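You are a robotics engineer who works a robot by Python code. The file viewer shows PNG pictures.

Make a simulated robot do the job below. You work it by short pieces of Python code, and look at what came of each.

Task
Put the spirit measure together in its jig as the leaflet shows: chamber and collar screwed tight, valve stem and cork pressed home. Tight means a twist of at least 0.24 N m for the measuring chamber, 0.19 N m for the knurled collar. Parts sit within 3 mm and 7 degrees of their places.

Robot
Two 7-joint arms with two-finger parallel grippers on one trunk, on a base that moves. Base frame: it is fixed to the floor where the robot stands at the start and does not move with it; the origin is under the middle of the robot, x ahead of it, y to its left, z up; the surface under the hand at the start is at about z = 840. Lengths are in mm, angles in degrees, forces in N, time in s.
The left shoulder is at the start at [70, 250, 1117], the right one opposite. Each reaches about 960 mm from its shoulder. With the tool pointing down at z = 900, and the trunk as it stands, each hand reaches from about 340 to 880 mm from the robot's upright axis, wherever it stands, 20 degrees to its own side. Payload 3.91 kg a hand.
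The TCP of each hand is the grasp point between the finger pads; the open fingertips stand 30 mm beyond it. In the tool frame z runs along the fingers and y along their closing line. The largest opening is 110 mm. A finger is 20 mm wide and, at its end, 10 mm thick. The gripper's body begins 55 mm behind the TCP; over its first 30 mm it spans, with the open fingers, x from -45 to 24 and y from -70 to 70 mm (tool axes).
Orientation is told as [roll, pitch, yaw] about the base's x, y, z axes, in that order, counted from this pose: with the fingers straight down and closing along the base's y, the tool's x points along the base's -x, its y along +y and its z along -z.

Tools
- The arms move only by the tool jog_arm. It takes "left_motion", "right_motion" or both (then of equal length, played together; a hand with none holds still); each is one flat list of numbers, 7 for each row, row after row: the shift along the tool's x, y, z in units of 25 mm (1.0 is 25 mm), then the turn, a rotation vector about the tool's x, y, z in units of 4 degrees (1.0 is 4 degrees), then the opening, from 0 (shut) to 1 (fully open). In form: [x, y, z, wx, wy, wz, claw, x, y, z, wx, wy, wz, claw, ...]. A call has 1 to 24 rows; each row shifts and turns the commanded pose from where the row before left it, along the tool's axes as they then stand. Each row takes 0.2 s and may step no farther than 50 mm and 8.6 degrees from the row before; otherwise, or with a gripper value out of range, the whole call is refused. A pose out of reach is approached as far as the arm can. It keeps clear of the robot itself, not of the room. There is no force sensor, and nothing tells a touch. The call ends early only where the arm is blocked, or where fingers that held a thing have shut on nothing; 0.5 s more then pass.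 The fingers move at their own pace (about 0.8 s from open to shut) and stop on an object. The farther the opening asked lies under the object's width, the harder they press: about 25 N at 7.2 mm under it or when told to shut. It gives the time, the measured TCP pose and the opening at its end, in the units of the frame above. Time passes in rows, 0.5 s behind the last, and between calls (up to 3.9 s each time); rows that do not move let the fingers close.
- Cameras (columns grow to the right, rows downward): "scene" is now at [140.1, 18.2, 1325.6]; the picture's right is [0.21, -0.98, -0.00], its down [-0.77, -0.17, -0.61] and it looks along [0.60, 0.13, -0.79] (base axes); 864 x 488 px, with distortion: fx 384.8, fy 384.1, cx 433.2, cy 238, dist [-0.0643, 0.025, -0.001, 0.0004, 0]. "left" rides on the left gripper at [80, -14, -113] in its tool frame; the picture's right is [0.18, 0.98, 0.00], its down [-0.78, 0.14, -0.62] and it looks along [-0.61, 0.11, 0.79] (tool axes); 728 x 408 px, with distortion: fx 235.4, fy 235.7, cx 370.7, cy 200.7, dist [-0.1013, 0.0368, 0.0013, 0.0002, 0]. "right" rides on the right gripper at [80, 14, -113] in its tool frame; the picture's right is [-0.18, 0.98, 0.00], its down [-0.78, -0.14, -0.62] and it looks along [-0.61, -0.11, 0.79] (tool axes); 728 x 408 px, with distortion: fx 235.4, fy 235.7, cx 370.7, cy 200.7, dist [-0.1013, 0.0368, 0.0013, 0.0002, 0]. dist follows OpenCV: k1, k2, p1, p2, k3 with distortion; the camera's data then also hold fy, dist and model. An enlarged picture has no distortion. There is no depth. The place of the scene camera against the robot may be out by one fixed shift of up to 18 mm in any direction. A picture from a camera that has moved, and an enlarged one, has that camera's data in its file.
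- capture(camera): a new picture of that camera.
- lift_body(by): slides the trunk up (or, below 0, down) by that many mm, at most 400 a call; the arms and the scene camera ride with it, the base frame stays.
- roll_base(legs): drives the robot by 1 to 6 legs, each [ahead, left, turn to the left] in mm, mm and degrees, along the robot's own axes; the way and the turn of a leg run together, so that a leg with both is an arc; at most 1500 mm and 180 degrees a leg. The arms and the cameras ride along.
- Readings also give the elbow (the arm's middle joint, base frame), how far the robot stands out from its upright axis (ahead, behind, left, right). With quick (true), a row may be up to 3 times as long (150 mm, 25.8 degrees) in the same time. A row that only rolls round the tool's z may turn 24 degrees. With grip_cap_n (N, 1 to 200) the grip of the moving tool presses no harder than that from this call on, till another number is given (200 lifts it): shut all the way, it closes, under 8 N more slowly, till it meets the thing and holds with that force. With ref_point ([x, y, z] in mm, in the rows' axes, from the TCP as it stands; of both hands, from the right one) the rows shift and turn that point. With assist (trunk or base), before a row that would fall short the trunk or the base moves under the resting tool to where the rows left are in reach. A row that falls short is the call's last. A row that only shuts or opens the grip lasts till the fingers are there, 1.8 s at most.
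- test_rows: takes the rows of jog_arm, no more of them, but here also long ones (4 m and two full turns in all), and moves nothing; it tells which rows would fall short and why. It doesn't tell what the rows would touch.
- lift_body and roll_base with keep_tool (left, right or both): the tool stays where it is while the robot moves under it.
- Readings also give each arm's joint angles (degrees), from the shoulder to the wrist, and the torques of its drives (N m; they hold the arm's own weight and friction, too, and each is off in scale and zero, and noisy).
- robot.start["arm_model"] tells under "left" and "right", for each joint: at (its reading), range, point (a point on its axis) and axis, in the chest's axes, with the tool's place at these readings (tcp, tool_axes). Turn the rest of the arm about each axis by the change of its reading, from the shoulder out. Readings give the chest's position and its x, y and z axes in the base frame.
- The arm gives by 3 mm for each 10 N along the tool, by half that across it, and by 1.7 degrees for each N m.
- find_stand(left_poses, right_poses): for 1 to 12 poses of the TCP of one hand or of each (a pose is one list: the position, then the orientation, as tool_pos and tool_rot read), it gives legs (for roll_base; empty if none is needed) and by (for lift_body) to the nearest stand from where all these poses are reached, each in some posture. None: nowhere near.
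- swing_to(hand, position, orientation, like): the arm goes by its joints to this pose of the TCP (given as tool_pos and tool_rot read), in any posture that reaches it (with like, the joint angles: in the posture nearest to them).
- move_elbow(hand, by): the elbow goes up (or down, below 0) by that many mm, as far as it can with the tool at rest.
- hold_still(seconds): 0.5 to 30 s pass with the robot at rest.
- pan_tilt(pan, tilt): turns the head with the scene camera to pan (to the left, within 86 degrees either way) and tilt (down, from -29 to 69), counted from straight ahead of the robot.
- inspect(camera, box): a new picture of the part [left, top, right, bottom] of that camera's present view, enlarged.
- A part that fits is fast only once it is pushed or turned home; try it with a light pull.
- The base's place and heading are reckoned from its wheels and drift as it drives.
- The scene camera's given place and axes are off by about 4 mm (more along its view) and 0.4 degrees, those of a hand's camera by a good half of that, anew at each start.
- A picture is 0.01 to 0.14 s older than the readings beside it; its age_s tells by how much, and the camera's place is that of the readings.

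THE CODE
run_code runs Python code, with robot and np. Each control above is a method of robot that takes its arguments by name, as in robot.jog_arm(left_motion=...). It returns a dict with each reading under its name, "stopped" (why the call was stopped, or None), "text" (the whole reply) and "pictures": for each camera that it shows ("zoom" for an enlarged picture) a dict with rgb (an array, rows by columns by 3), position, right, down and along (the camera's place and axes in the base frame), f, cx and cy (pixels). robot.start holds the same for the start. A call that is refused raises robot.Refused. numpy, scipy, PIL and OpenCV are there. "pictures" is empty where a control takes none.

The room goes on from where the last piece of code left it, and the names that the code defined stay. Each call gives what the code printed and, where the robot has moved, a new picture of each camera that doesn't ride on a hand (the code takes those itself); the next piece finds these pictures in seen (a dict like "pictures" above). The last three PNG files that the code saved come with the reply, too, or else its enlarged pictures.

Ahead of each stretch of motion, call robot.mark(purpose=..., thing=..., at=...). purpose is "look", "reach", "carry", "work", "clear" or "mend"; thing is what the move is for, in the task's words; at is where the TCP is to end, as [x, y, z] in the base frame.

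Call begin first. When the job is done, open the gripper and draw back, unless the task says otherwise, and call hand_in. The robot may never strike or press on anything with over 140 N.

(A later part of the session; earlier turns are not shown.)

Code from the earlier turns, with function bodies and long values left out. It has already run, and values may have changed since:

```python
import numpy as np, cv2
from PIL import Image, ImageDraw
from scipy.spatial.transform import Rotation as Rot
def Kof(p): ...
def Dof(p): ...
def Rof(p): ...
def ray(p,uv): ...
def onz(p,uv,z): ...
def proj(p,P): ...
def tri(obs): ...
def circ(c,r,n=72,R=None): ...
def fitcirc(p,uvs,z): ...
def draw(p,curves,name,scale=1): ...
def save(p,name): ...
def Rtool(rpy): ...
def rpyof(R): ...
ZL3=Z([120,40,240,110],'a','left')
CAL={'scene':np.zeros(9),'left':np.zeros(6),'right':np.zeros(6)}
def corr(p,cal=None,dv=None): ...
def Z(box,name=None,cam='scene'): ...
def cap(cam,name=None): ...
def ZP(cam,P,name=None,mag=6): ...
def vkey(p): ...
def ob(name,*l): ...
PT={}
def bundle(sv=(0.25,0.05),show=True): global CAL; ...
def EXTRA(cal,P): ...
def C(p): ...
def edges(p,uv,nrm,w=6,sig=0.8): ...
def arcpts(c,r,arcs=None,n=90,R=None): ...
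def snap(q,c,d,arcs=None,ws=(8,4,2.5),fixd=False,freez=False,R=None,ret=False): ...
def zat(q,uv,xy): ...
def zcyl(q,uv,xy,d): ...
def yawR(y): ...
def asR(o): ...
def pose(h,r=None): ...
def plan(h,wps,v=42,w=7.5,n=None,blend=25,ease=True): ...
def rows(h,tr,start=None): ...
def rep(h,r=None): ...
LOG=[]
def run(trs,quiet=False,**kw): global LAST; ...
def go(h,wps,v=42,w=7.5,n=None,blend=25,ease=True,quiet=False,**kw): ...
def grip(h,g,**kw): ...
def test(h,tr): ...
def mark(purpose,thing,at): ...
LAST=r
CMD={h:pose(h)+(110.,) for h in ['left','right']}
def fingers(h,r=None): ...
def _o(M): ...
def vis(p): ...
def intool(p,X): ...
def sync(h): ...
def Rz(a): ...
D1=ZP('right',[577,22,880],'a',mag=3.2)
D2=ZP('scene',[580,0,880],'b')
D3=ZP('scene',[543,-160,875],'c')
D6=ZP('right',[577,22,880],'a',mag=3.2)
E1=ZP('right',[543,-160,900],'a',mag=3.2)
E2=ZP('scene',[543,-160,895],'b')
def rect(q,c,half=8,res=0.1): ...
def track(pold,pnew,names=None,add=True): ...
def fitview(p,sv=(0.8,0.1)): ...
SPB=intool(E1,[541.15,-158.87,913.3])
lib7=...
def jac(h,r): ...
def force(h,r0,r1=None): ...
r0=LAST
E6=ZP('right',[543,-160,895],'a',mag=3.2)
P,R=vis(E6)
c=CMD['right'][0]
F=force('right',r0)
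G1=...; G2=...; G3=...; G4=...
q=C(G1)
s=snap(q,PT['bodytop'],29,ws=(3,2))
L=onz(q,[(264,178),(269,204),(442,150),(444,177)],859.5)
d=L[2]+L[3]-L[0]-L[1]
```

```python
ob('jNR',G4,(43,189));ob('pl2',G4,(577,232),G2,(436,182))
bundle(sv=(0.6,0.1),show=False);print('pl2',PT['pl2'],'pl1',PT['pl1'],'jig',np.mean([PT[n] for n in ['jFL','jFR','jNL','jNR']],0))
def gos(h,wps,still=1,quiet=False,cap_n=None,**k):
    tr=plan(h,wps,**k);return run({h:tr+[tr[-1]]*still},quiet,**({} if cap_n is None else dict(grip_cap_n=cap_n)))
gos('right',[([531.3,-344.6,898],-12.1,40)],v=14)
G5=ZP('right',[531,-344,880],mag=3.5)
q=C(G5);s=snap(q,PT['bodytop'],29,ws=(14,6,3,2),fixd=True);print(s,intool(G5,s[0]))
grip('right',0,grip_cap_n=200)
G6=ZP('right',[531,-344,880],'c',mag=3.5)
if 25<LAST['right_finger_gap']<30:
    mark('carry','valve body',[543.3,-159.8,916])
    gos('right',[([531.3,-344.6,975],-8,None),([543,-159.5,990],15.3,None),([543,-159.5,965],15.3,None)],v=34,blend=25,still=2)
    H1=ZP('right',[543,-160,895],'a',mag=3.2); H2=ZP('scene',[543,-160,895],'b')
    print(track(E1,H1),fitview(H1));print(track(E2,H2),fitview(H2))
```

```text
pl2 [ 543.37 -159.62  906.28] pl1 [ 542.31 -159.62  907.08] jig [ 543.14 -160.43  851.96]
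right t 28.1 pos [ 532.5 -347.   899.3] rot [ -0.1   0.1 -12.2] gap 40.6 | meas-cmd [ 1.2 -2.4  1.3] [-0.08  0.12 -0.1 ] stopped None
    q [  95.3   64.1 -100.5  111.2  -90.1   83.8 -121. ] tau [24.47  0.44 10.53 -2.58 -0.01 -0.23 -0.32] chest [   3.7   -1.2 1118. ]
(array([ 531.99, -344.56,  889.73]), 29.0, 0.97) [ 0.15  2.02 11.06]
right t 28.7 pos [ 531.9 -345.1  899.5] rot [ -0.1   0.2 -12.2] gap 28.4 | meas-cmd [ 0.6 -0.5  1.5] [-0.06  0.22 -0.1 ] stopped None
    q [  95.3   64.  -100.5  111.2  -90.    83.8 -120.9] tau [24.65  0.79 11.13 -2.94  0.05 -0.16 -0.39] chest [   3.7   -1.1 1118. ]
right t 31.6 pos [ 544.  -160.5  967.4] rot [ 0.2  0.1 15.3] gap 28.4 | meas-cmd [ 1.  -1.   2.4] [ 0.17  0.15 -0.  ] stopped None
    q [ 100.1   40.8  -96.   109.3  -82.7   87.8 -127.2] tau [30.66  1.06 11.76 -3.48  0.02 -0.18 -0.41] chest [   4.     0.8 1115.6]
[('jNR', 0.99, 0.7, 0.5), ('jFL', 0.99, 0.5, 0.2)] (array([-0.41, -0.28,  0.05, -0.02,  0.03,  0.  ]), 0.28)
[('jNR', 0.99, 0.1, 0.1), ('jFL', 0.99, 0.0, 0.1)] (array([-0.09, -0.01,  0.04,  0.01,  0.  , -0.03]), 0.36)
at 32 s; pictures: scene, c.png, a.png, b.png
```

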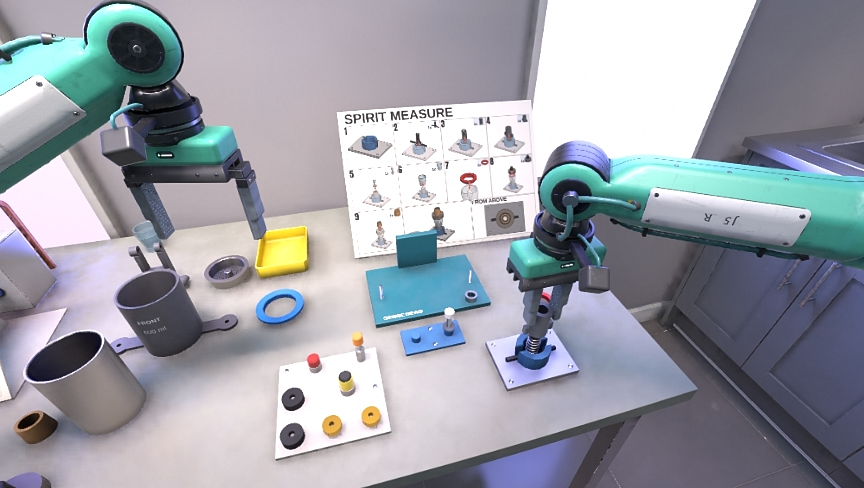

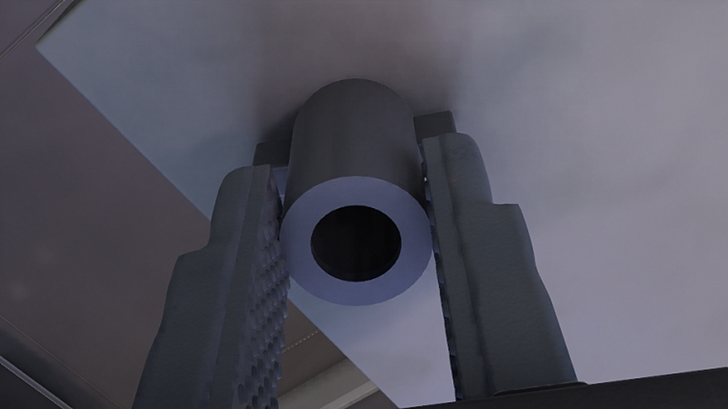

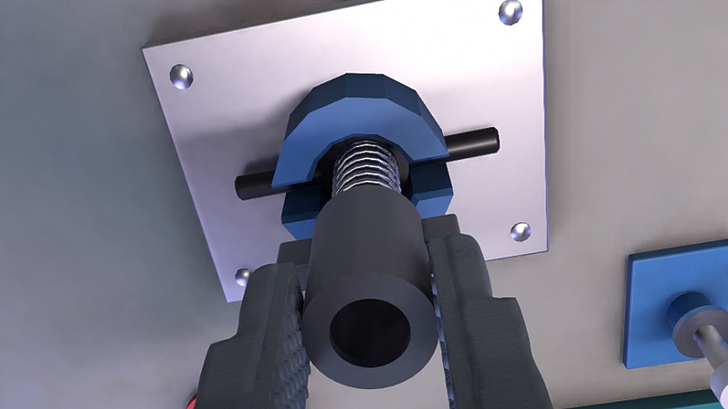

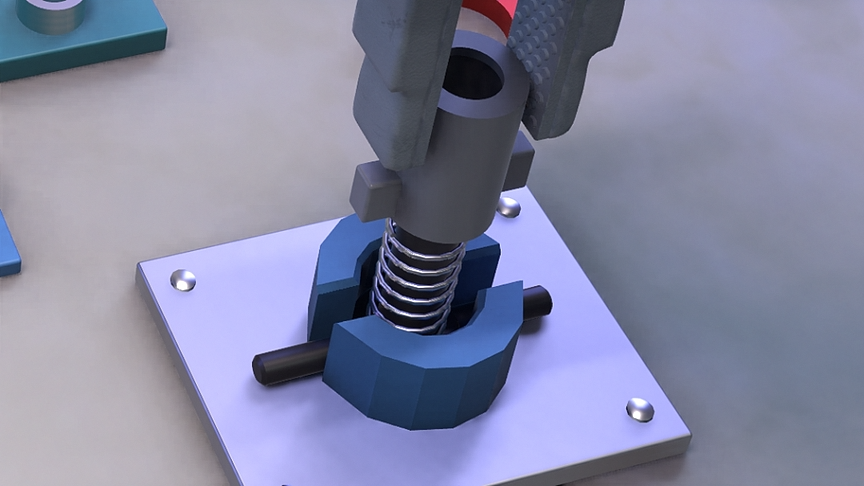

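```python
q=C(H1);q2=C(H2);P,R=vis(H1);print('vis',P,rpyof(R))
zt=P[2]-10.6
s=snap(q,onz(q,(370,333),zt),17,ws=(3,2));print('hole',s,intool(H1,s[0]))
s2=snap(q2,onz(q2,(472,73),zt),17,arcs=[(130,380)],ws=(3,2));print(s2)
print(tri([(q,proj(q,s[0])),(q2,proj(q2,s2[0]))]))
print('bottom',snap(q,s[0]-[0,0,45],29,arcs=[(130,260)],ws=(4,2),fixd=True),snap(q2,s[0]-[0,0,45],29,arcs=[(110,240)],ws=(4,2),fixd=True))
L=onz(q,[(280,243),(456,214)],zt-43);print(L);d=L[1]-L[0];print(np.degrees(np.arctan2(-d[0],d[1])))
print('targets',PT['pl2'],np.mean([PT[n] for n in ['jFL','jFR','jNL','jNR']],0))
q=C(G2);print('spring top',tri([(q,(428,200)),(C(G4),(528,222))]))
```

```text
vis [ 542.55 -160.    968.3 ] [ 0.19 -0.   15.27]
hole (array([ 542.16, -159.51,  957.7 ]), np.float64(17.17), 1.0) [ 0.25  0.54 10.6 ]
(array([ 541.86, -159.44,  957.7 ]), np.float64(17.09), 1.0)
(array([ 542.27, -159.53,  957.39]), array([0.09, 0.09]))
bottom (array([ 541.87, -159.25,  912.7 ]), 29.0, 0.85) (array([ 541.7 , -158.89,  912.7 ]), 29.0, 0.97)
[[ 544.18 -181.96  914.7 ]
 [ 532.54 -138.04  914.7 ]]
14.842209934195491
targets [ 543.37 -159.62  906.28] [ 543.14 -160.43  851.96]
spring top (array([ 543.9 , -159.05,  897.9 ]), array([0.26, 0.26]))
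at 32 s; pictures: none, as the robot has not moved
```

```python
BB=intool(H1,[541.9,-159.2,912.5])
r0=LAST;c=CMD['right'][0]
def chk(ref,tool,nm='a',h='right',tgt=[543,-160,880]):
    p=ZP(h,tgt,nm,mag=3.2);t=track(ref,p)
    if t: fitview(p)
    P,R=vis(p);print('  n',len(t),'vis',P,'part',P+R@tool,'F',force(h,r0));return p
gos('right',[(c+[1.0,-0.3,-4],15.5,None),(c+[1.0,-0.2,-19],None,None)],v=4,blend=2,still=0)
H3=chk(E1,BB)
if abs(force('right',r0)[2])<5:
    gos('right',[(c+[0.6,-0.3,-39],None,None)],v=5,still=0)
    H3=chk(E1,BB)
H4=ZP('scene',[543,-160,885],'b')
```

```text
right t 33.4 pos [ 544.6 -161.3  948.2] rot [ 0.2  0.1 15.3] gap 28.4 | meas-cmd [ 0.6 -1.6  2.2] [ 0.17  0.15 -0.2 ] stopped None
    q [  98.3   40.9  -96.8  109.3  -84.6   86.4 -127.4] tau [30.56  0.73 10.75 -3.51 -0.07 -0.13 -0.22] chest [   4.     0.8 1115.6]
  n 2 vis [ 544.29 -161.63  948.12] part [ 543.74 -160.83  892.31] F [ 0.31 -0.35 -1.85]
right t 35.1 pos [ 543.8 -159.8  926.7] rot [ 0.2  0.1 15.3] gap 28.4 | meas-cmd [0.2 0.  0.7] [ 0.17  0.15 -0.2 ] stopped None
    q [  96.4   40.8  -97.7  109.5  -86.6   84.9 -127. ] tau [30.56  1.4  11.69 -3.19 -0.07 -0.19 -0.28] chest [   4.     0.8 1115.6]
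  n 2 vis [ 543.72 -160.88  927.1 ] part [ 543.01 -160.05  871.3 ] F [ 0.26 -0.12 -0.27]
at 35 s; pictures: scene, a.png, b.png
```

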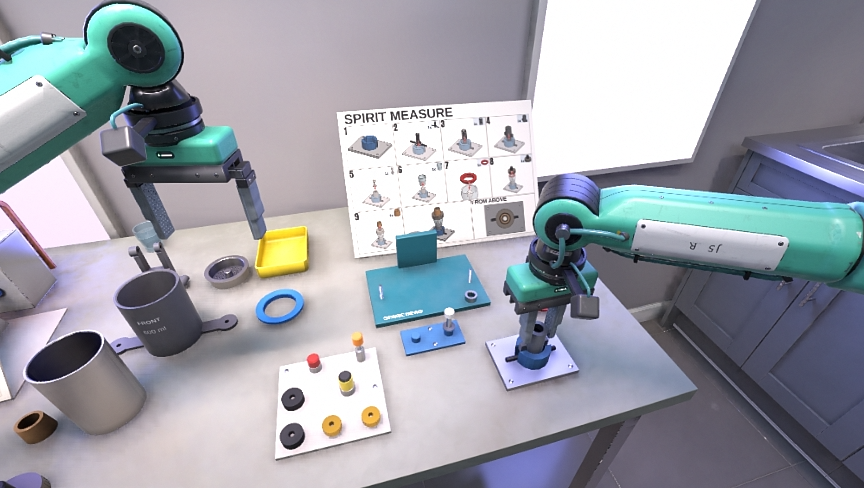

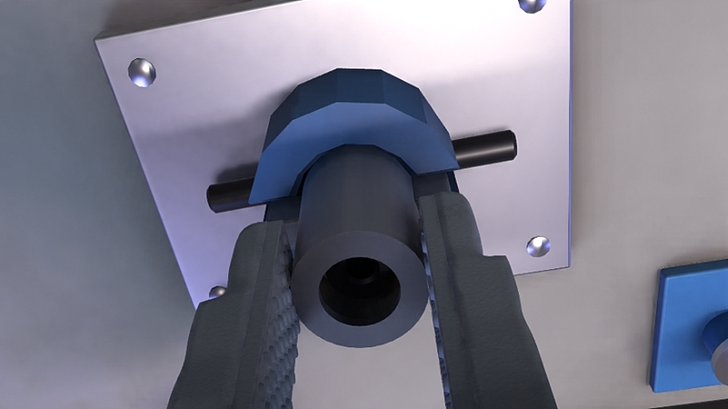

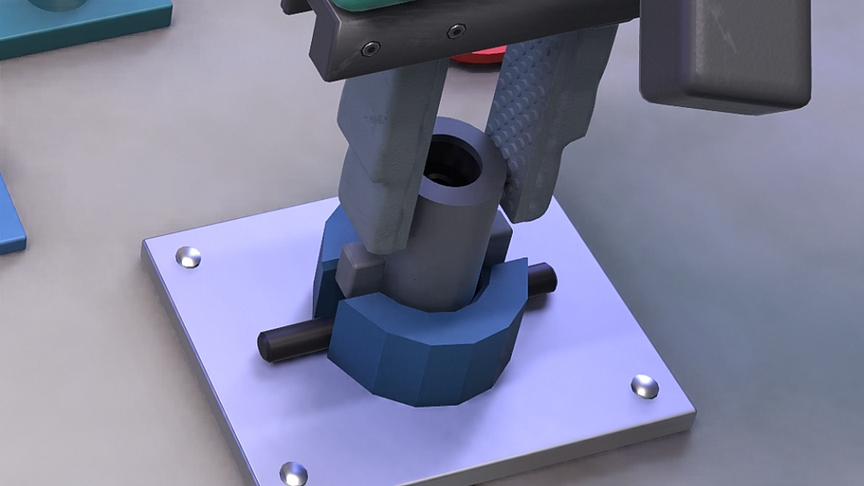

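```python
c=CMD['right'][0]
gos('right',[(c+[0.1,0.3,-3],None,None),(c+[0.1,0.3,-11.3],None,None)],v=3.5,still=0,blend=1)
H3=chk(E1,BB)
H4=ZP('scene',[543,-160,885],'b')
```

```text
right t 36.5 pos [ 544.  -159.6  916.5] rot [ 0.1  0.1 15.2] gap 28.4 | meas-cmd [ 0.3 -0.1  1.8] [ 0.07  0.12 -0.3 ] stopped None
    q [  95.5   40.6  -98.1  109.3  -87.6   84.3 -126.9] tau [30.61  0.81 11.44 -2.68  0.04 -0.46 -0.31] chest [   3.9    0.5 1115.6]
  n 2 vis [ 543.82 -160.55  917.67] part [ 543.15 -160.06  861.86] F [ 0.14  1.35 -1.12]
at 37 s; pictures: scene, a.png, b.png
```

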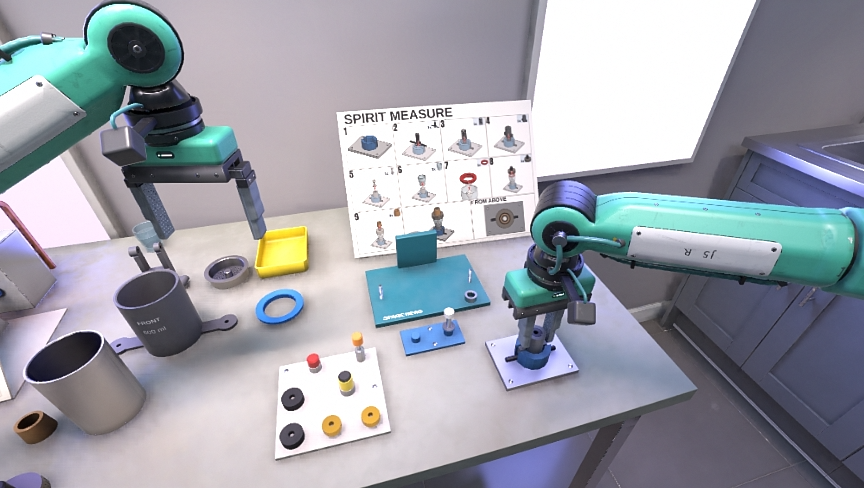

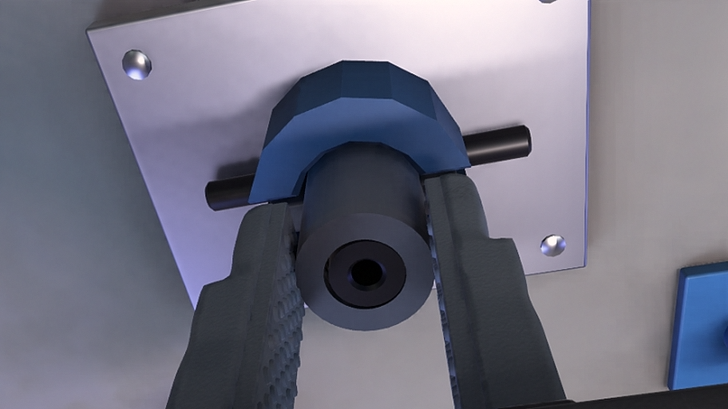

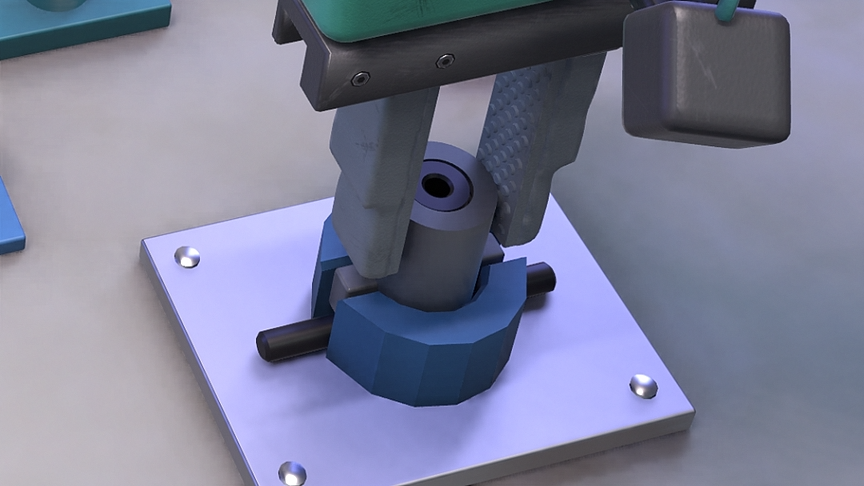

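```python
mark('clear','valve body',[543,-159,955])
c=CMD['right'][0]
grip('right',42)
mark('reach','valve stem',[591.2,-31.5,899])
gos('right',[([c[0],c[1],965],15,42),([591,-32,968],15,38),([591.0,-31.3,940],15,36)],v=36,blend=22)
I1=ZP('right',[591,-31,885],'a',mag=3.5); I2=ZP('scene',[543,-160,885],'b'); I3=ZP('scene',[580,-31,875]); I4=ZP('right',[543,-160,885],'c',mag=3)
```

```text
right t 37.1 pos [ 544.5 -161.1  918. ] rot [ 0.1  0.2 15.2] gap 42.5 | meas-cmd [ 0.8 -1.6  3.3] [ 0.04  0.22 -0.3 ] stopped None
    q [  95.6   40.5  -98.1  109.2  -87.5   84.4 -126.9] tau [30.19  1.58 11.21 -3.14 -0.06 -0.23 -0.35] chest [   4.     0.9 1115.6]
right t 39.1 pos [588.7 -32.  942.3] rot [-0.2  0.1 15.1] gap 36.5 | meas-cmd [-2.3 -0.7  2.3] [-0.22  0.04  0.1 ] stopped None
    q [  97.2   21.1  -96.8   93.1  -83.8   85.6 -123.7] tau [35.22  2.67 11.67 -2.87 -0.01 -0.27 -0.38] chest [   4.4    1.3 1115.1]
at 39 s; pictures: scene, a.png, b.png, c.png
```

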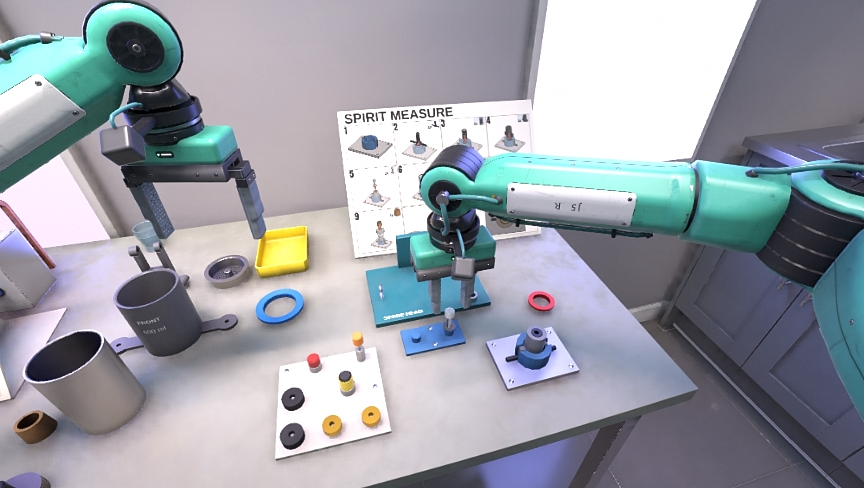

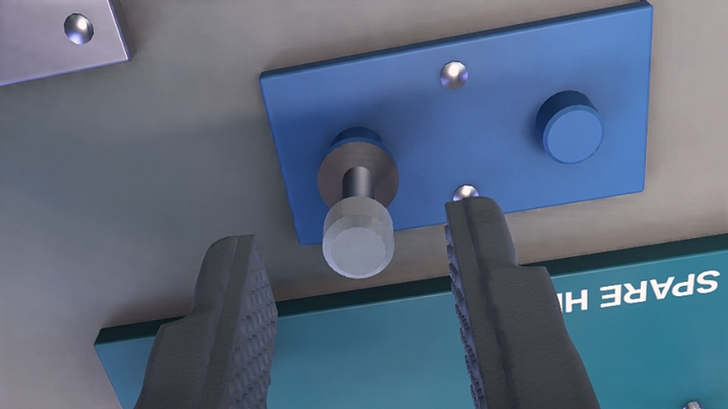

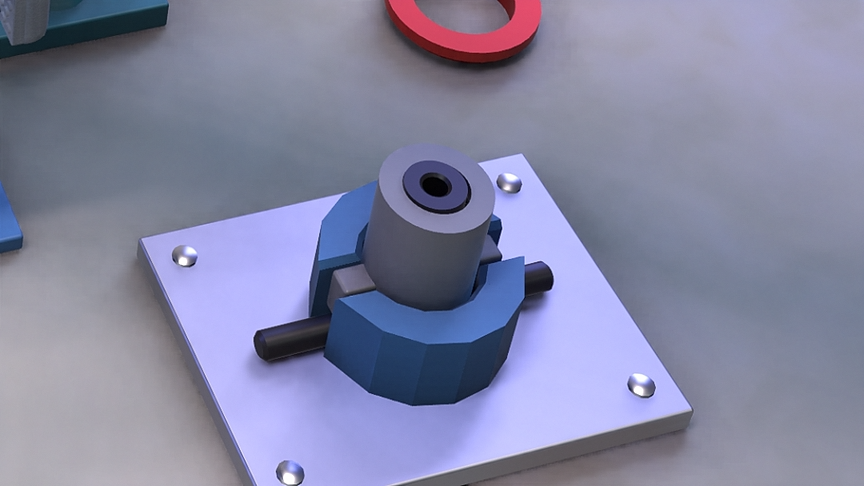

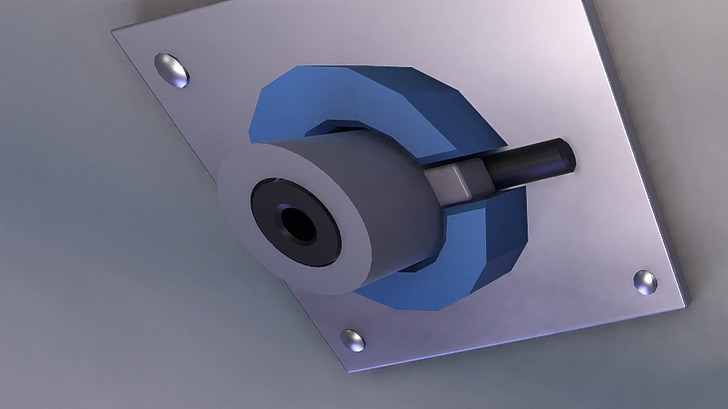

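```python
print(track(D3,I2))
ob('jNR',I4,(172,70));ob('jFR',I4,(352.5,340));ob('jFL',I4,(645.5,282),I1,(79,28));ob('sN',I1,(454,75));ob('stemtop',I1,(358,252.5))
ob('pl3',I4,(296,224.5),I2,(435,185.5))
ob('disc',I1,(358,181),D1,(168.5,224),D6,(137,221),D2,(546,242),ZL3,(249,270))
bundle(sv=(0.6,0.1),show=False)
for n in ['pl3','stemtop','disc','sN']: print(n,PT[n])
print('jig',np.mean([PT[n] for n in ['jFL','jFR','jNL','jNR']],0),'vis',vis(I1)[0])
for p in (I4,I2):
    q=C(p);print(snap(q,PT['pl3'],16,ws=(3,1.5)),snap(q,PT['pl3'],8,ws=(2,1.5)),snap(q,PT['pl3']-[0,0,1],6,ws=(2,1.5)),snap(q,PT['pl3'],29,ws=(4,2),freez=True))
q=C(I1);print('disc',snap(q,PT['disc'],22,arcs=[(70,320)],ws=(3,2)),'head',snap(q,PT['stemtop']-[0,0,1.5],17,arcs=[(-70,100)],ws=(3,2)))
q=C(D2);print('head bottom',zcyl(q,(549,199.5),PT['stemtop'],17),'disc bottom',zcyl(q,(546,278),PT['stemtop'],22),'socket bottom',zcyl(q,(546,303.5),PT['stemtop'],16))
```

```text
[('jFL', 0.96, 0.1, 0.1), ('jFR', 0.96, 0.2, 0.2), ('jNR', 0.97, 0.1, 0.2)]
pl3 [ 543.41 -159.54  906.21]
stemtop [591.33 -31.6  903.51]
disc [590.99 -31.54 867.03]
sN [567.71  -8.93 850.36]
jig [ 543.18 -160.31  852.08] vis [588.9  -32.24 942.19]
(array([ 543.33, -159.46,  906.21]), np.float64(17.04), 1.0) (array([ 543.53, -159.8 ,  906.21]), np.float64(8.09), 0.99) (array([ 543.55, -159.78,  905.21]), np.float64(6.43), 1.0) (array([ 543.28, -159.4 ,  906.21]), 29.0, 0.99)
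(array([ 543.73, -159.6 ,  906.21]), np.float64(16.1), 0.94) (array([ 543.78, -159.67,  906.21]), np.float64(7.99), 1.0) (array([ 543.79, -159.67,  905.21]), np.float64(6.45), 1.0) (array([ 541.79, -159.29,  907.54]), 29.0, 0.98)
disc (array([591.03, -31.65, 867.03]), np.float64(20.97), 1.0) head (array([591.01, -31.66, 902.01]), np.float64(15.89), 1.0)
head bottom 893.12 disc bottom 864.37 socket bottom 850.09
at 39 s; pictures: none, as the robot has not moved
```

```python
gos('right',[([590.6,-31.0,898.3],15,27)],v=14,still=2)
I5=ZP('right',[591,-31,880],'a',mag=3.5)
print(track(I1,I5,['sN','jFL']),fitview(I5));print(vis(I5)[0],intool(I5,PT['disc']))
```

```text
right t 40.5 pos [588.8 -32.2 901.5] rot [ 0.  0. 15.] gap 27.5 | meas-cmd [-1.8 -1.2  3.2] [0. 0. 0.] stopped None
    q [  93.9   21.   -98.5   92.9  -86.8   82.7 -123.7] tau [34.85  2.02 11.37 -3.45 -0.01 -0.23 -0.38] chest [   5.1    1.4 1116.2]
[('sN', 0.97, -0.2, 0.6)] (array([ 0.3 , -0.45,  0.03, -0.02, -0.01, -0.01]), 0.15)
[590.03 -32.35 901.71] [-1.2   0.59 34.68]
at 41 s; pictures: scene, a.png
```

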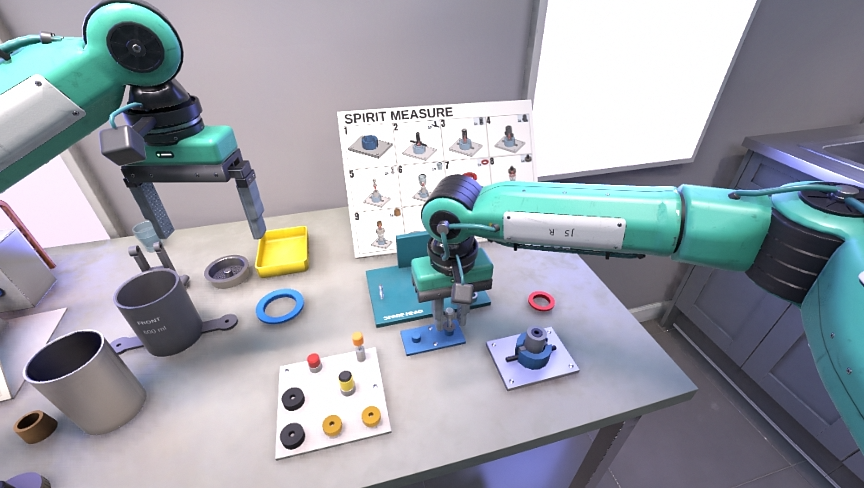

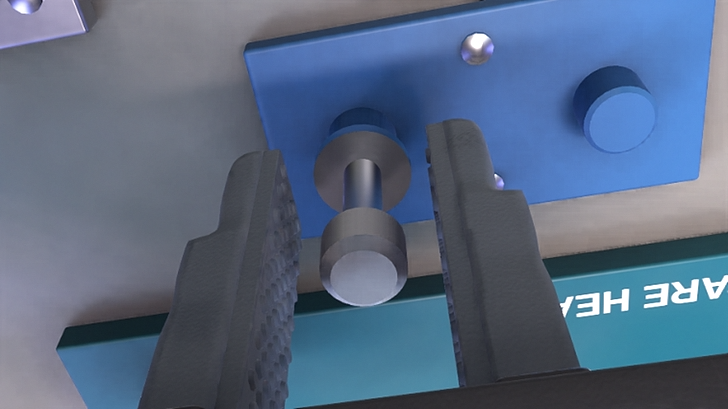

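```python
grip('right',0)
I6=ZP('right',[591,-31,880],'c',mag=3.5)
if 13<LAST['right_finger_gap']<17.5:
    mark('carry','valve stem',[543,-159.8,944])
    c=CMD['right'][0]
    gos('right',[([c[0],c[1],965],15,None),([542.3,-159.3,982],15,None),([542.3,-159.3,959.5],15,None)],v=30,blend=22,still=2)
    K1=ZP('right',[543,-160,895],'a',mag=3.2); K2=ZP('scene',[543,-160,895],'b')
    print(track(E1,K1),fitview(K1));print(track(E2,K2),fitview(K2))
```

```text
right t 41.1 pos [588.8 -32.5 901.5] rot [ 0.   0.1 15. ] gap 14.9 | meas-cmd [-1.8 -1.5  3.2] [-0.03  0.1  -0.  ] stopped None
    q [  93.9   21.   -98.5   92.8  -86.7   82.7 -123.7] tau [35.78  1.78 11.43 -3.36  0.06 -0.22 -0.37] chest [   5.1    1.4 1116.2]
right t 43.6 pos [ 541.8 -161.3  961.2] rot [ 0.   0.1 15. ] gap 14.9 | meas-cmd [-0.5 -2.   1.7] [-0.03  0.1  -0.  ] stopped None
    q [  99.3   40.9  -95.9  109.3  -83.4   87.8 -127.2] tau [30.29 -0.01 11.17 -3.4  -0.06 -0.13 -0.29] chest [   4.3   -0.9 1116.2]
[('jNR', 0.99, -0.3, 0.0), ('jFR', 0.98, -0.6, -0.1), ('jFL', 0.99, -0.3, -0.4)] (array([ 0.28,  0.13,  0.07,  0.  , -0.02,  0.03]), 0.38)
[('jNR', 0.99, 0.1, 0.1), ('jFR', 0.99, 0.1, 0.1), ('jFL', 0.99, 0.1, 0.0)] (array([-0.12,  0.02,  0.05,  0.01,  0.01, -0.02]), 0.24)
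at 44 s; pictures: scene, c.png, a.png, b.png
```

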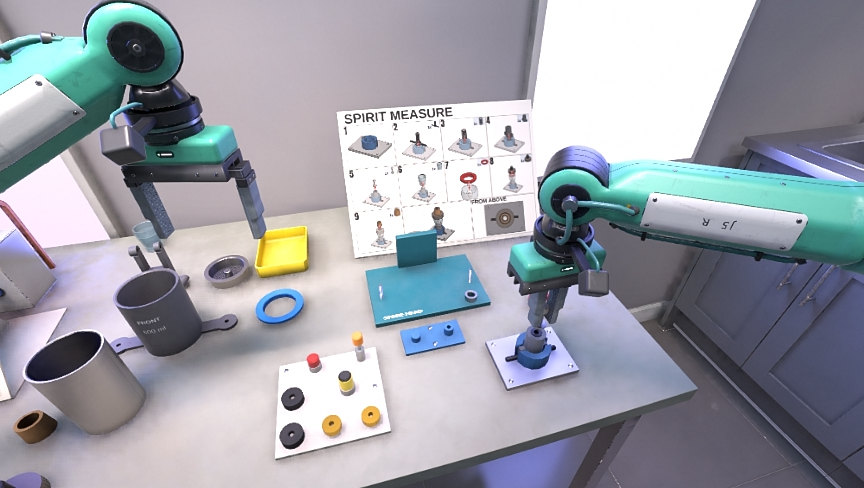

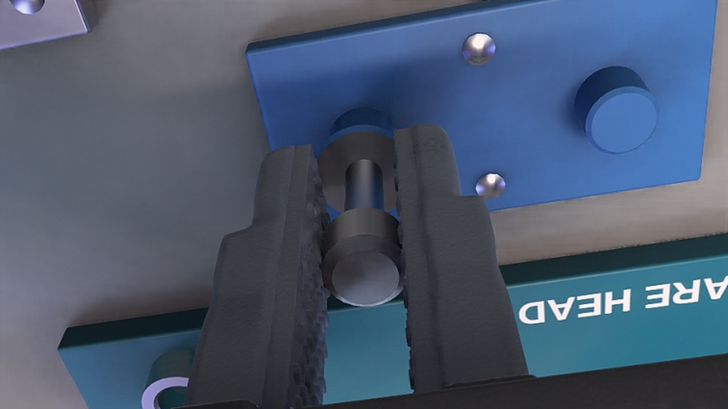

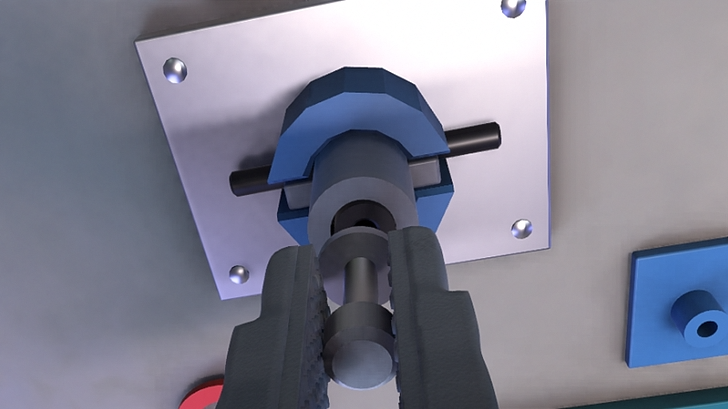

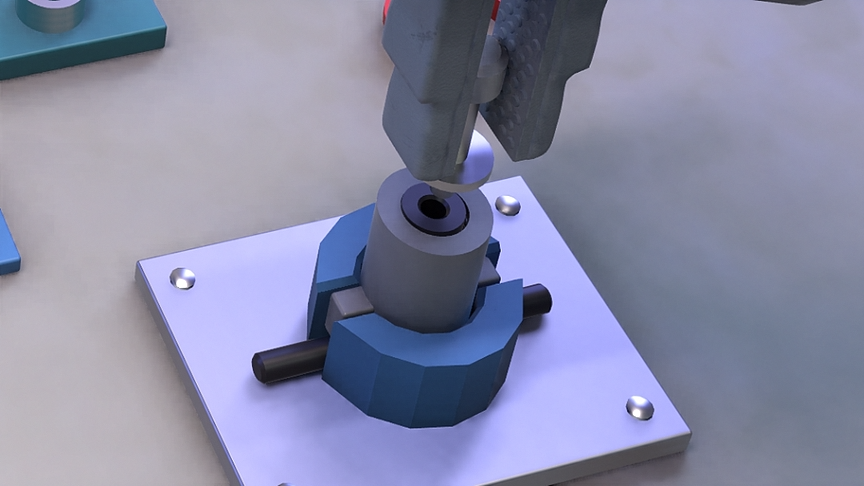

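```python
q=C(K1);q2=C(K2);P,R=vis(K1);print('vis',P,rpyof(R))
K3=ZP('right',[543,-160,925],mag=6);q3=C(K3)
zd=P[2]-34.7
d0=P+R@[-1.2,0.4,34.7]
s=snap(q3,d0,21,arcs=[(150,240)],ws=(6,3,2),fixd=True);print('disc',s,intool(K1,s[0]))
s2=snap(q2,d0,21,arcs=[(170,310)],ws=(3,2),fixd=True);print('disc S',s2)
t=onz(q,(362,365),zd+36.5);print('top',t,intool(K1,t))
print('hole',snap(q2,PT['pl3'],8,ws=(2,1.5),arcs=[(60,300)]),snap(q3,PT['pl3'],29,arcs=[(110,280)],ws=(4,2),fixd=True))
print('peg tip',zcyl(q2,(441,199),s[0],5))
draw(q3,[circ(PT['pl3'],4),circ(s[0],10.5),circ(s[0]+[0,0,36.5],6.5)],'a',2)
Image.fromarray(cv2.resize(K2['rgb'][100:280,340:560],None,fx=5,fy=5,interpolation=cv2.INTER_CUBIC)).save('b.png')
```

```text
vis [ 542.85 -162.01  961.54] [-0.04  0.17 15.21]
disc (array([ 544.06, -160.94,  926.84]), 21.0, 1.0) [-1.55  0.74 34.7 ]
disc S (array([ 543.78, -160.71,  926.84]), 21.0, 0.94)
top [ 544.57 -160.84  963.34] [-1.96  0.67 -1.81]
hole (array([ 543.69, -159.67,  906.21]), np.float64(8.01), 1.0) (array([ 543.11, -160.08,  906.21]), 29.0, 0.95)
peg tip 911.42
at 44 s; pictures: a.png, b.png
```

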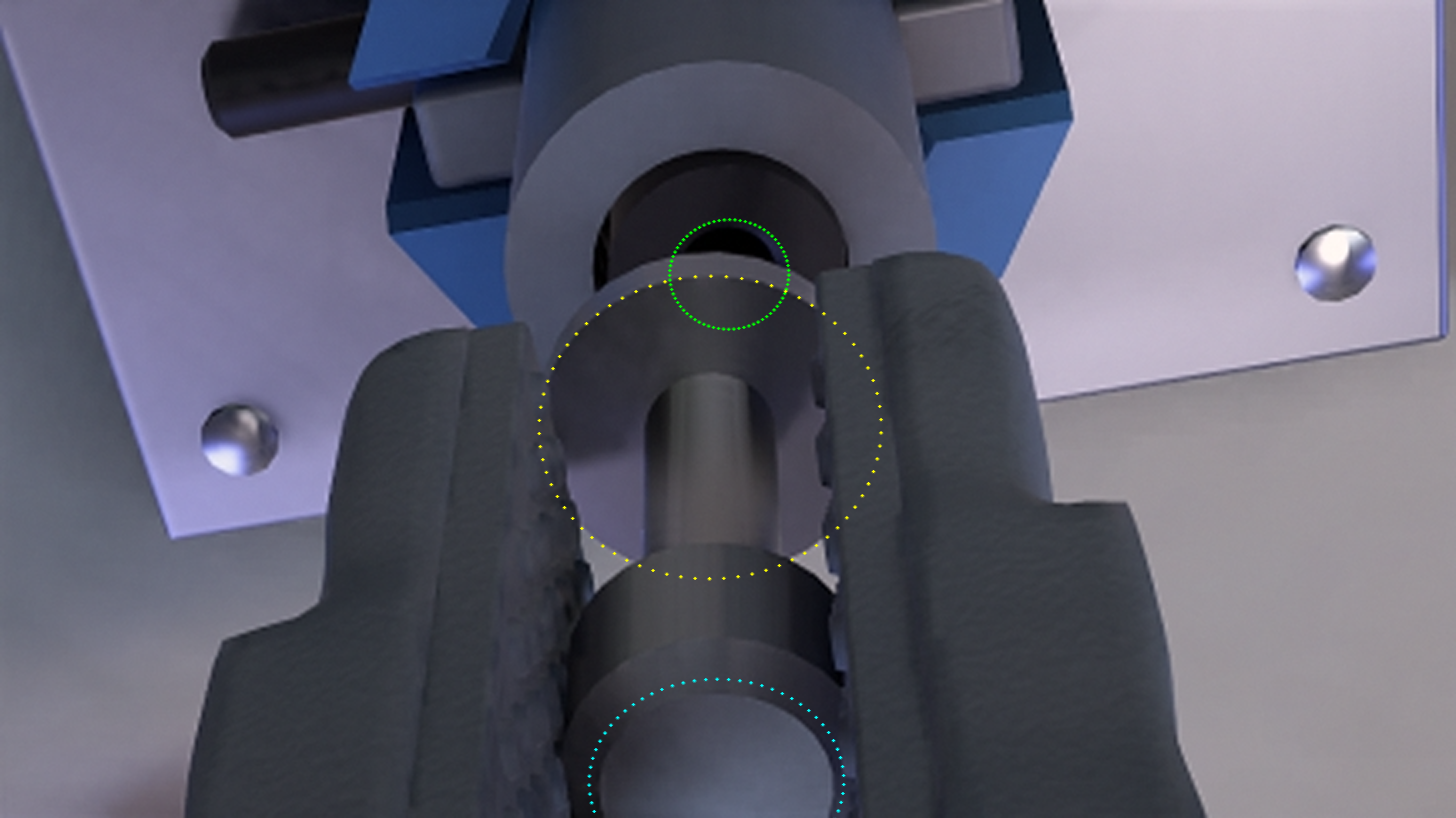

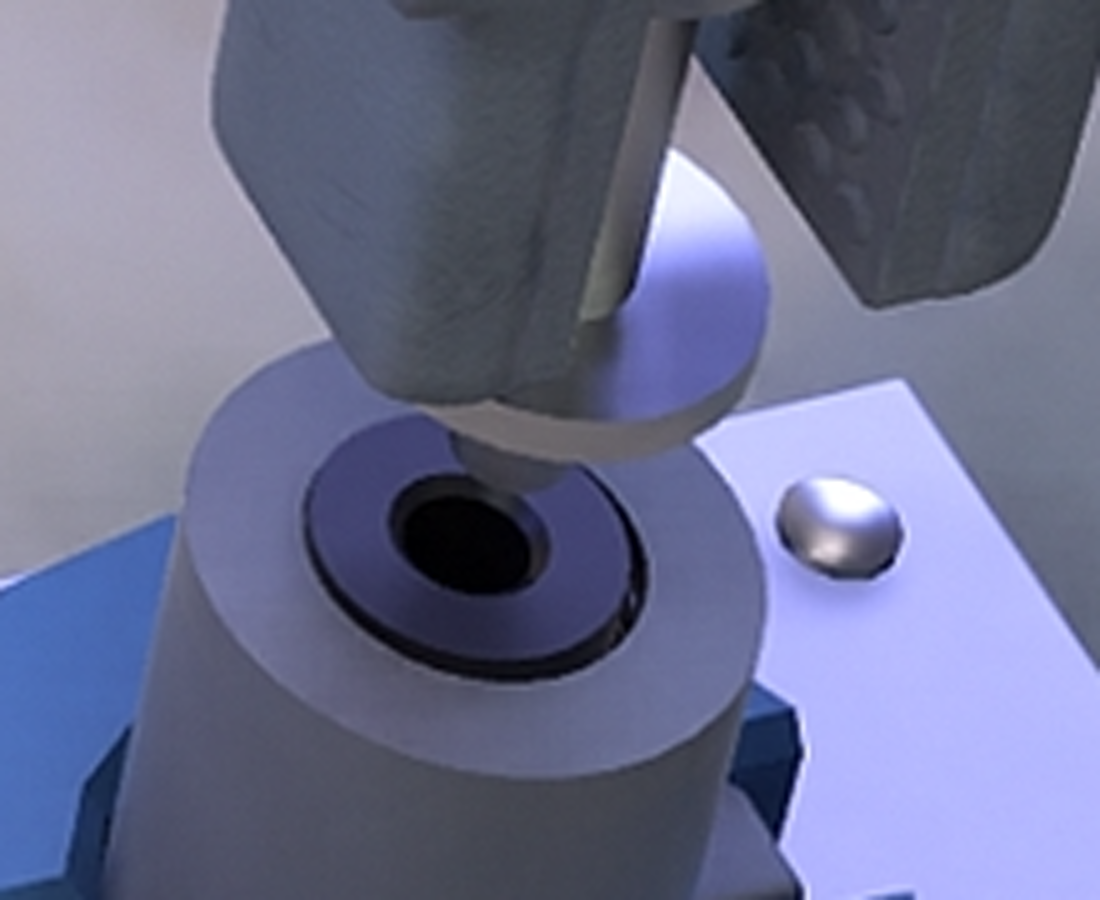

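```python
TIP=intool(K1,[543.9,-160.9,911.8]);HOLE=np.array([543.5,-159.6,906.2])
r0=LAST;c=CMD['right'][0]
gos('right',[(c+[-0.5,1.3,-4],None,None)],v=2.5,still=0)
K4=chk(E1,TIP);P,R=vis(K4);e=HOLE-(P+R@TIP);print(e)
if np.linalg.norm(e[:2])<1.3:
    c=CMD['right'][0]
    gos('right',[(c+[e[0]*.8,e[1]*.8,-1],None,None),(c+[e[0]*.8,e[1]*.8,-7],None,None)],v=2.5,still=0,blend=.5)
    K4=chk(E1,TIP)
K5=ZP('scene',[543,-160,895],'b')
```

```text
right t 44.5 pos [ 542.3 -161.1  957. ] rot [ 0.   0.1 15. ] gap 14.9 | meas-cmd [ 0.5 -3.1  1.5] [-0.03  0.1  -0.  ] stopped None
    q [  98.9   40.9  -96.1  109.5  -83.8   87.6 -127. ] tau [30.83  0.02 11.25 -3.82 -0.11 -0.19 -0.33] chest [   4.4   -0.9 1116.2]
  n 3 vis [ 541.94 -161.14  957.  ] part [ 543.01 -160.13  907.25] F [0.5  0.08 0.4 ]
[ 0.49  0.53 -1.05]
right t 45.9 pos [ 541.2 -159.3  951. ] rot [-0.1  0.1 15. ] gap 14.9 | meas-cmd [-1.   -1.72  2.5 ] [-0.12  0.07  0.  ] stopped None
    q [  98.3   40.7  -96.4  109.6  -84.5   87.1 -126.7] tau [30.64  0.55 10.98 -3.62 -0.16 -0.37 -0.37] chest [   4.3   -0.9 1116.2]
  n 3 vis [ 541.27 -159.55  950.37] part [ 542.37 -158.48  900.62] F [ 1.01  0.63 -0.56]
at 46 s; pictures: scene, a.png, b.png
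```

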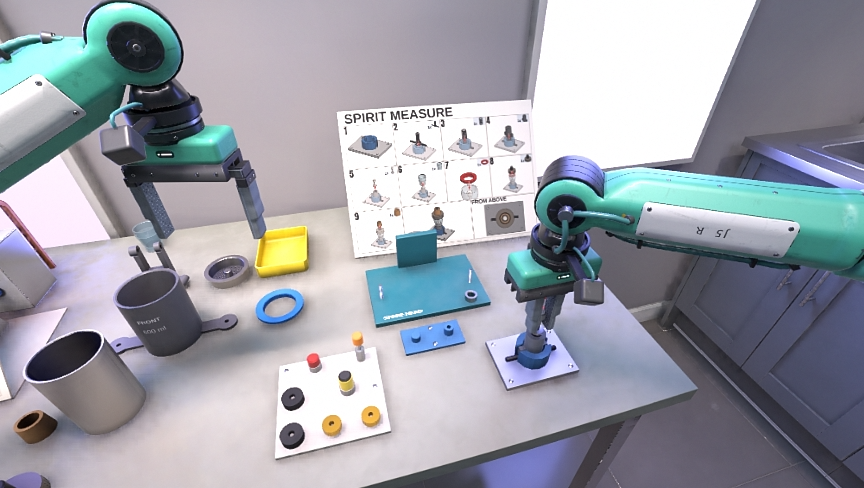

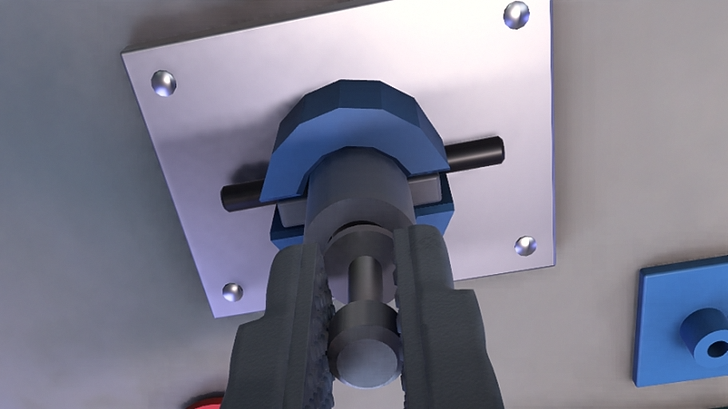

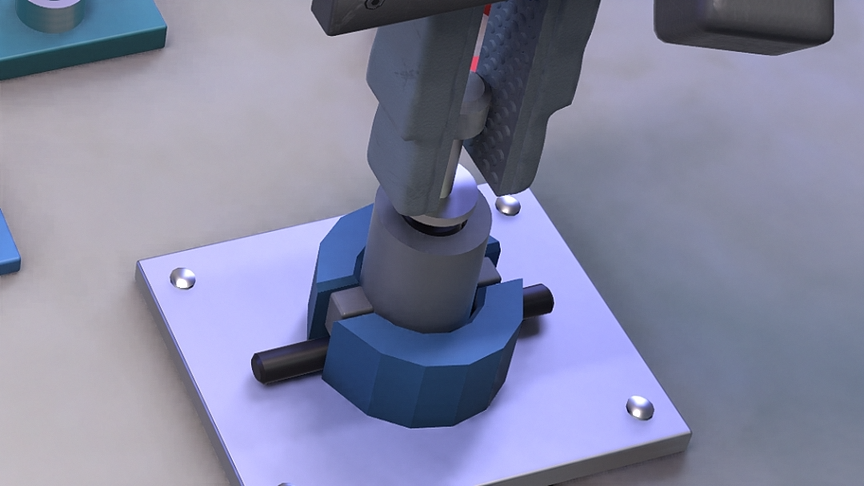

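```python
mark('work','valve stem',[542.5,-160.5,944])
c=CMD['right'][0]
gos('right',[(c+[0.7,-0.8,-3],None,None),(c+[0.7,-0.8,-12.5],None,None)],v=3,still=1,blend=1)
K4=chk(E1,TIP)
K5=ZP('scene',[543,-160,895],'b');print(track(E2,K5),fitview(K5))
print(snap(C(K5),[543.5,-159.6,909.3],21,arcs=[(170,310)],ws=(4,2),freez=True))
print(snap(C(K4),[543.5,-159.6,909.3],21,arcs=[(150,240)],ws=(3,2),fixd=True))
```

```text
right t 47.6 pos [ 543.7 -159.5  944.5] rot [-0.1  0.  15.1] gap 14.9 | meas-cmd [ 0.8  -1.12  8.5 ] [-0.1  -0.03  0.1 ] stopped None
    q [  97.6   40.6  -96.6  109.4  -85.4   86.5 -126.8] tau [24.26  0.44  6.24 -2.4   0.24 -0.62 -0.41] chest [   3.5    0.9 1116.6]
  n 3 vis [ 542.76 -159.71  944.64] part [ 544.23 -158.62  894.9 ] F [ -0.31   2.3  -13.64]
[('jNR', 0.99, 0.0, 0.0), ('jFL', 0.99, 0.0, 0.0)] (array([-0.04,  0.01, -0.  ,  0.01,  0.  , -0.01]), 0.21)
(array([ 547.92, -160.64,  904.94]), 21.0, 1.0)
(array([ 543.08, -159.55,  909.3 ]), 21.0, 0.65)
at 48 s; pictures: scene, a.png, b.png
```

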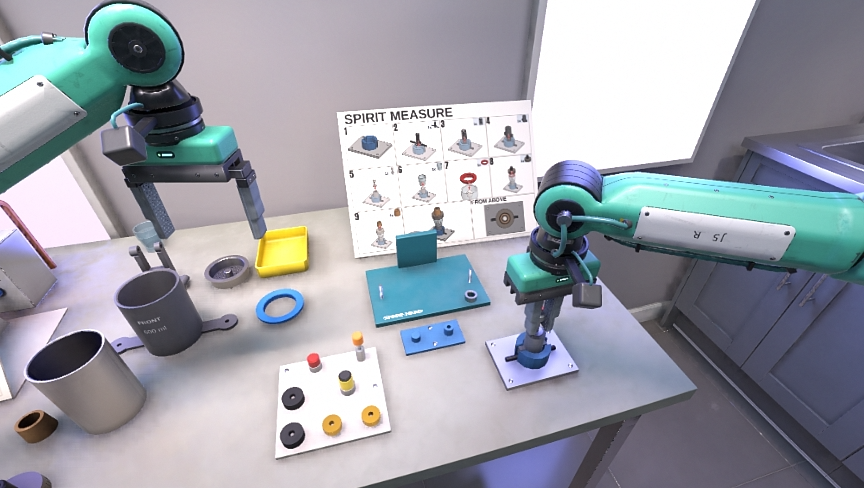

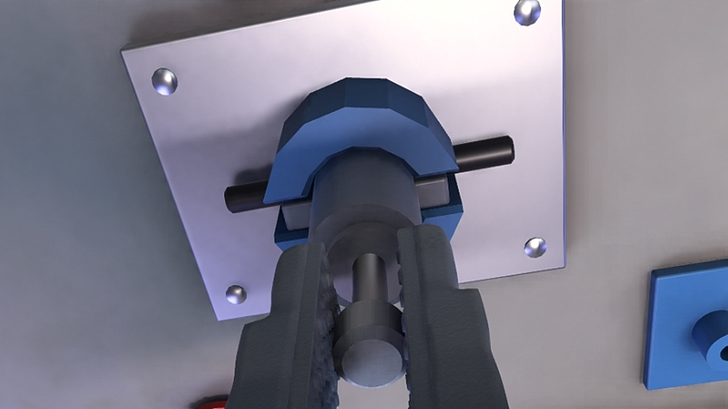

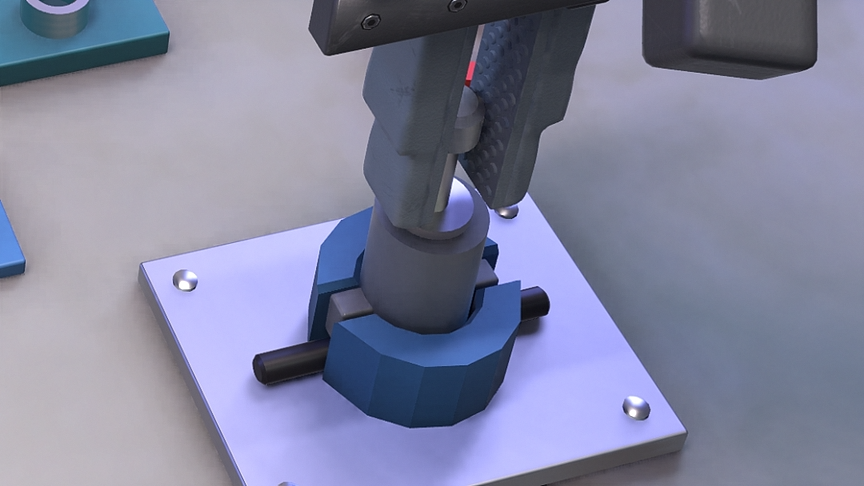

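```python
c=CMD['right'][0]
gos('right',[(c+[-0.3,-0.3,-4],None,None)],v=3,still=0)
K4=chk(E1,TIP)
K6=ZP('scene',[543,-160,895],'b');print(track(E2,K6),fitview(K6))
print(snap(C(K6),[543.5,-159.6,909.3],21,arcs=[(170,310)],ws=(4,2),fixd=True),snap(C(K5),[543.5,-159.6,909.3],21,arcs=[(170,310)],ws=(4,2),fixd=True))
KL0=ZP('left',[543,-160,885])
c=CMD['right'][0]
gos('right',[([c[0],c[1],945.3],None,None)],v=6,still=1)
K7=chk(E1,TIP)
K8=ZP('scene',[543,-160,895],'c');KL1=ZP('left',[543,-160,885])
Image.fromarray(np.vstack([KL0['rgb'],KL1['rgb']])).save('a.png')
```

```text
right t 48.3 pos [ 542.5 -159.4  941.3] rot [-0.1 -0.1 15.1] gap 15.0 | meas-cmd [-0.1  -0.72  9.3 ] [-0.07 -0.12  0.1 ] stopped None
    q [  98.3   40.5  -97.8  109.4  -85.2   85.6 -126.8] tau [20.2  -1.07  5.04 -1.99  0.45 -0.68 -0.34] chest [   3.1    0.9 1116.6]
  n 3 vis [ 542.99 -159.82  942.4 ] part [ 544.48 -158.66  892.67] F [ -1.12   3.5  -18.85]
[('jNR', 0.99, 0.0, 0.0), ('jFL', 0.99, 0.0, 0.0)] (array([-0.04,  0.01, -0.  ,  0.01,  0.  , -0.01]), 0.21)
(array([ 544.13, -158.99,  909.3 ]), 21.0, 1.0) (array([ 544.27, -159.05,  909.3 ]), 21.0, 1.0)
right t 49.4 pos [ 542.6 -158.7  947.5] rot [-0.3  0.2 15.2] gap 14.9 | meas-cmd [ 0.   -0.02  2.2 ] [-0.34  0.11  0.2 ] stopped None
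    q [  98.8   40.4  -97.4  109.6  -84.6   86.4 -126.6] tau [32.03  0.04 11.25 -3.08  0.49 -0.24 -0.27] chest [   4.8   -0.2 1116.7]
  n 3 vis [ 542.22 -158.93  947.3 ] part [ 543.32 -158.03  897.55] F [-2.13  1.01  1.76]
at 49 s; pictures: scene, b.png, c.png, a.png
```

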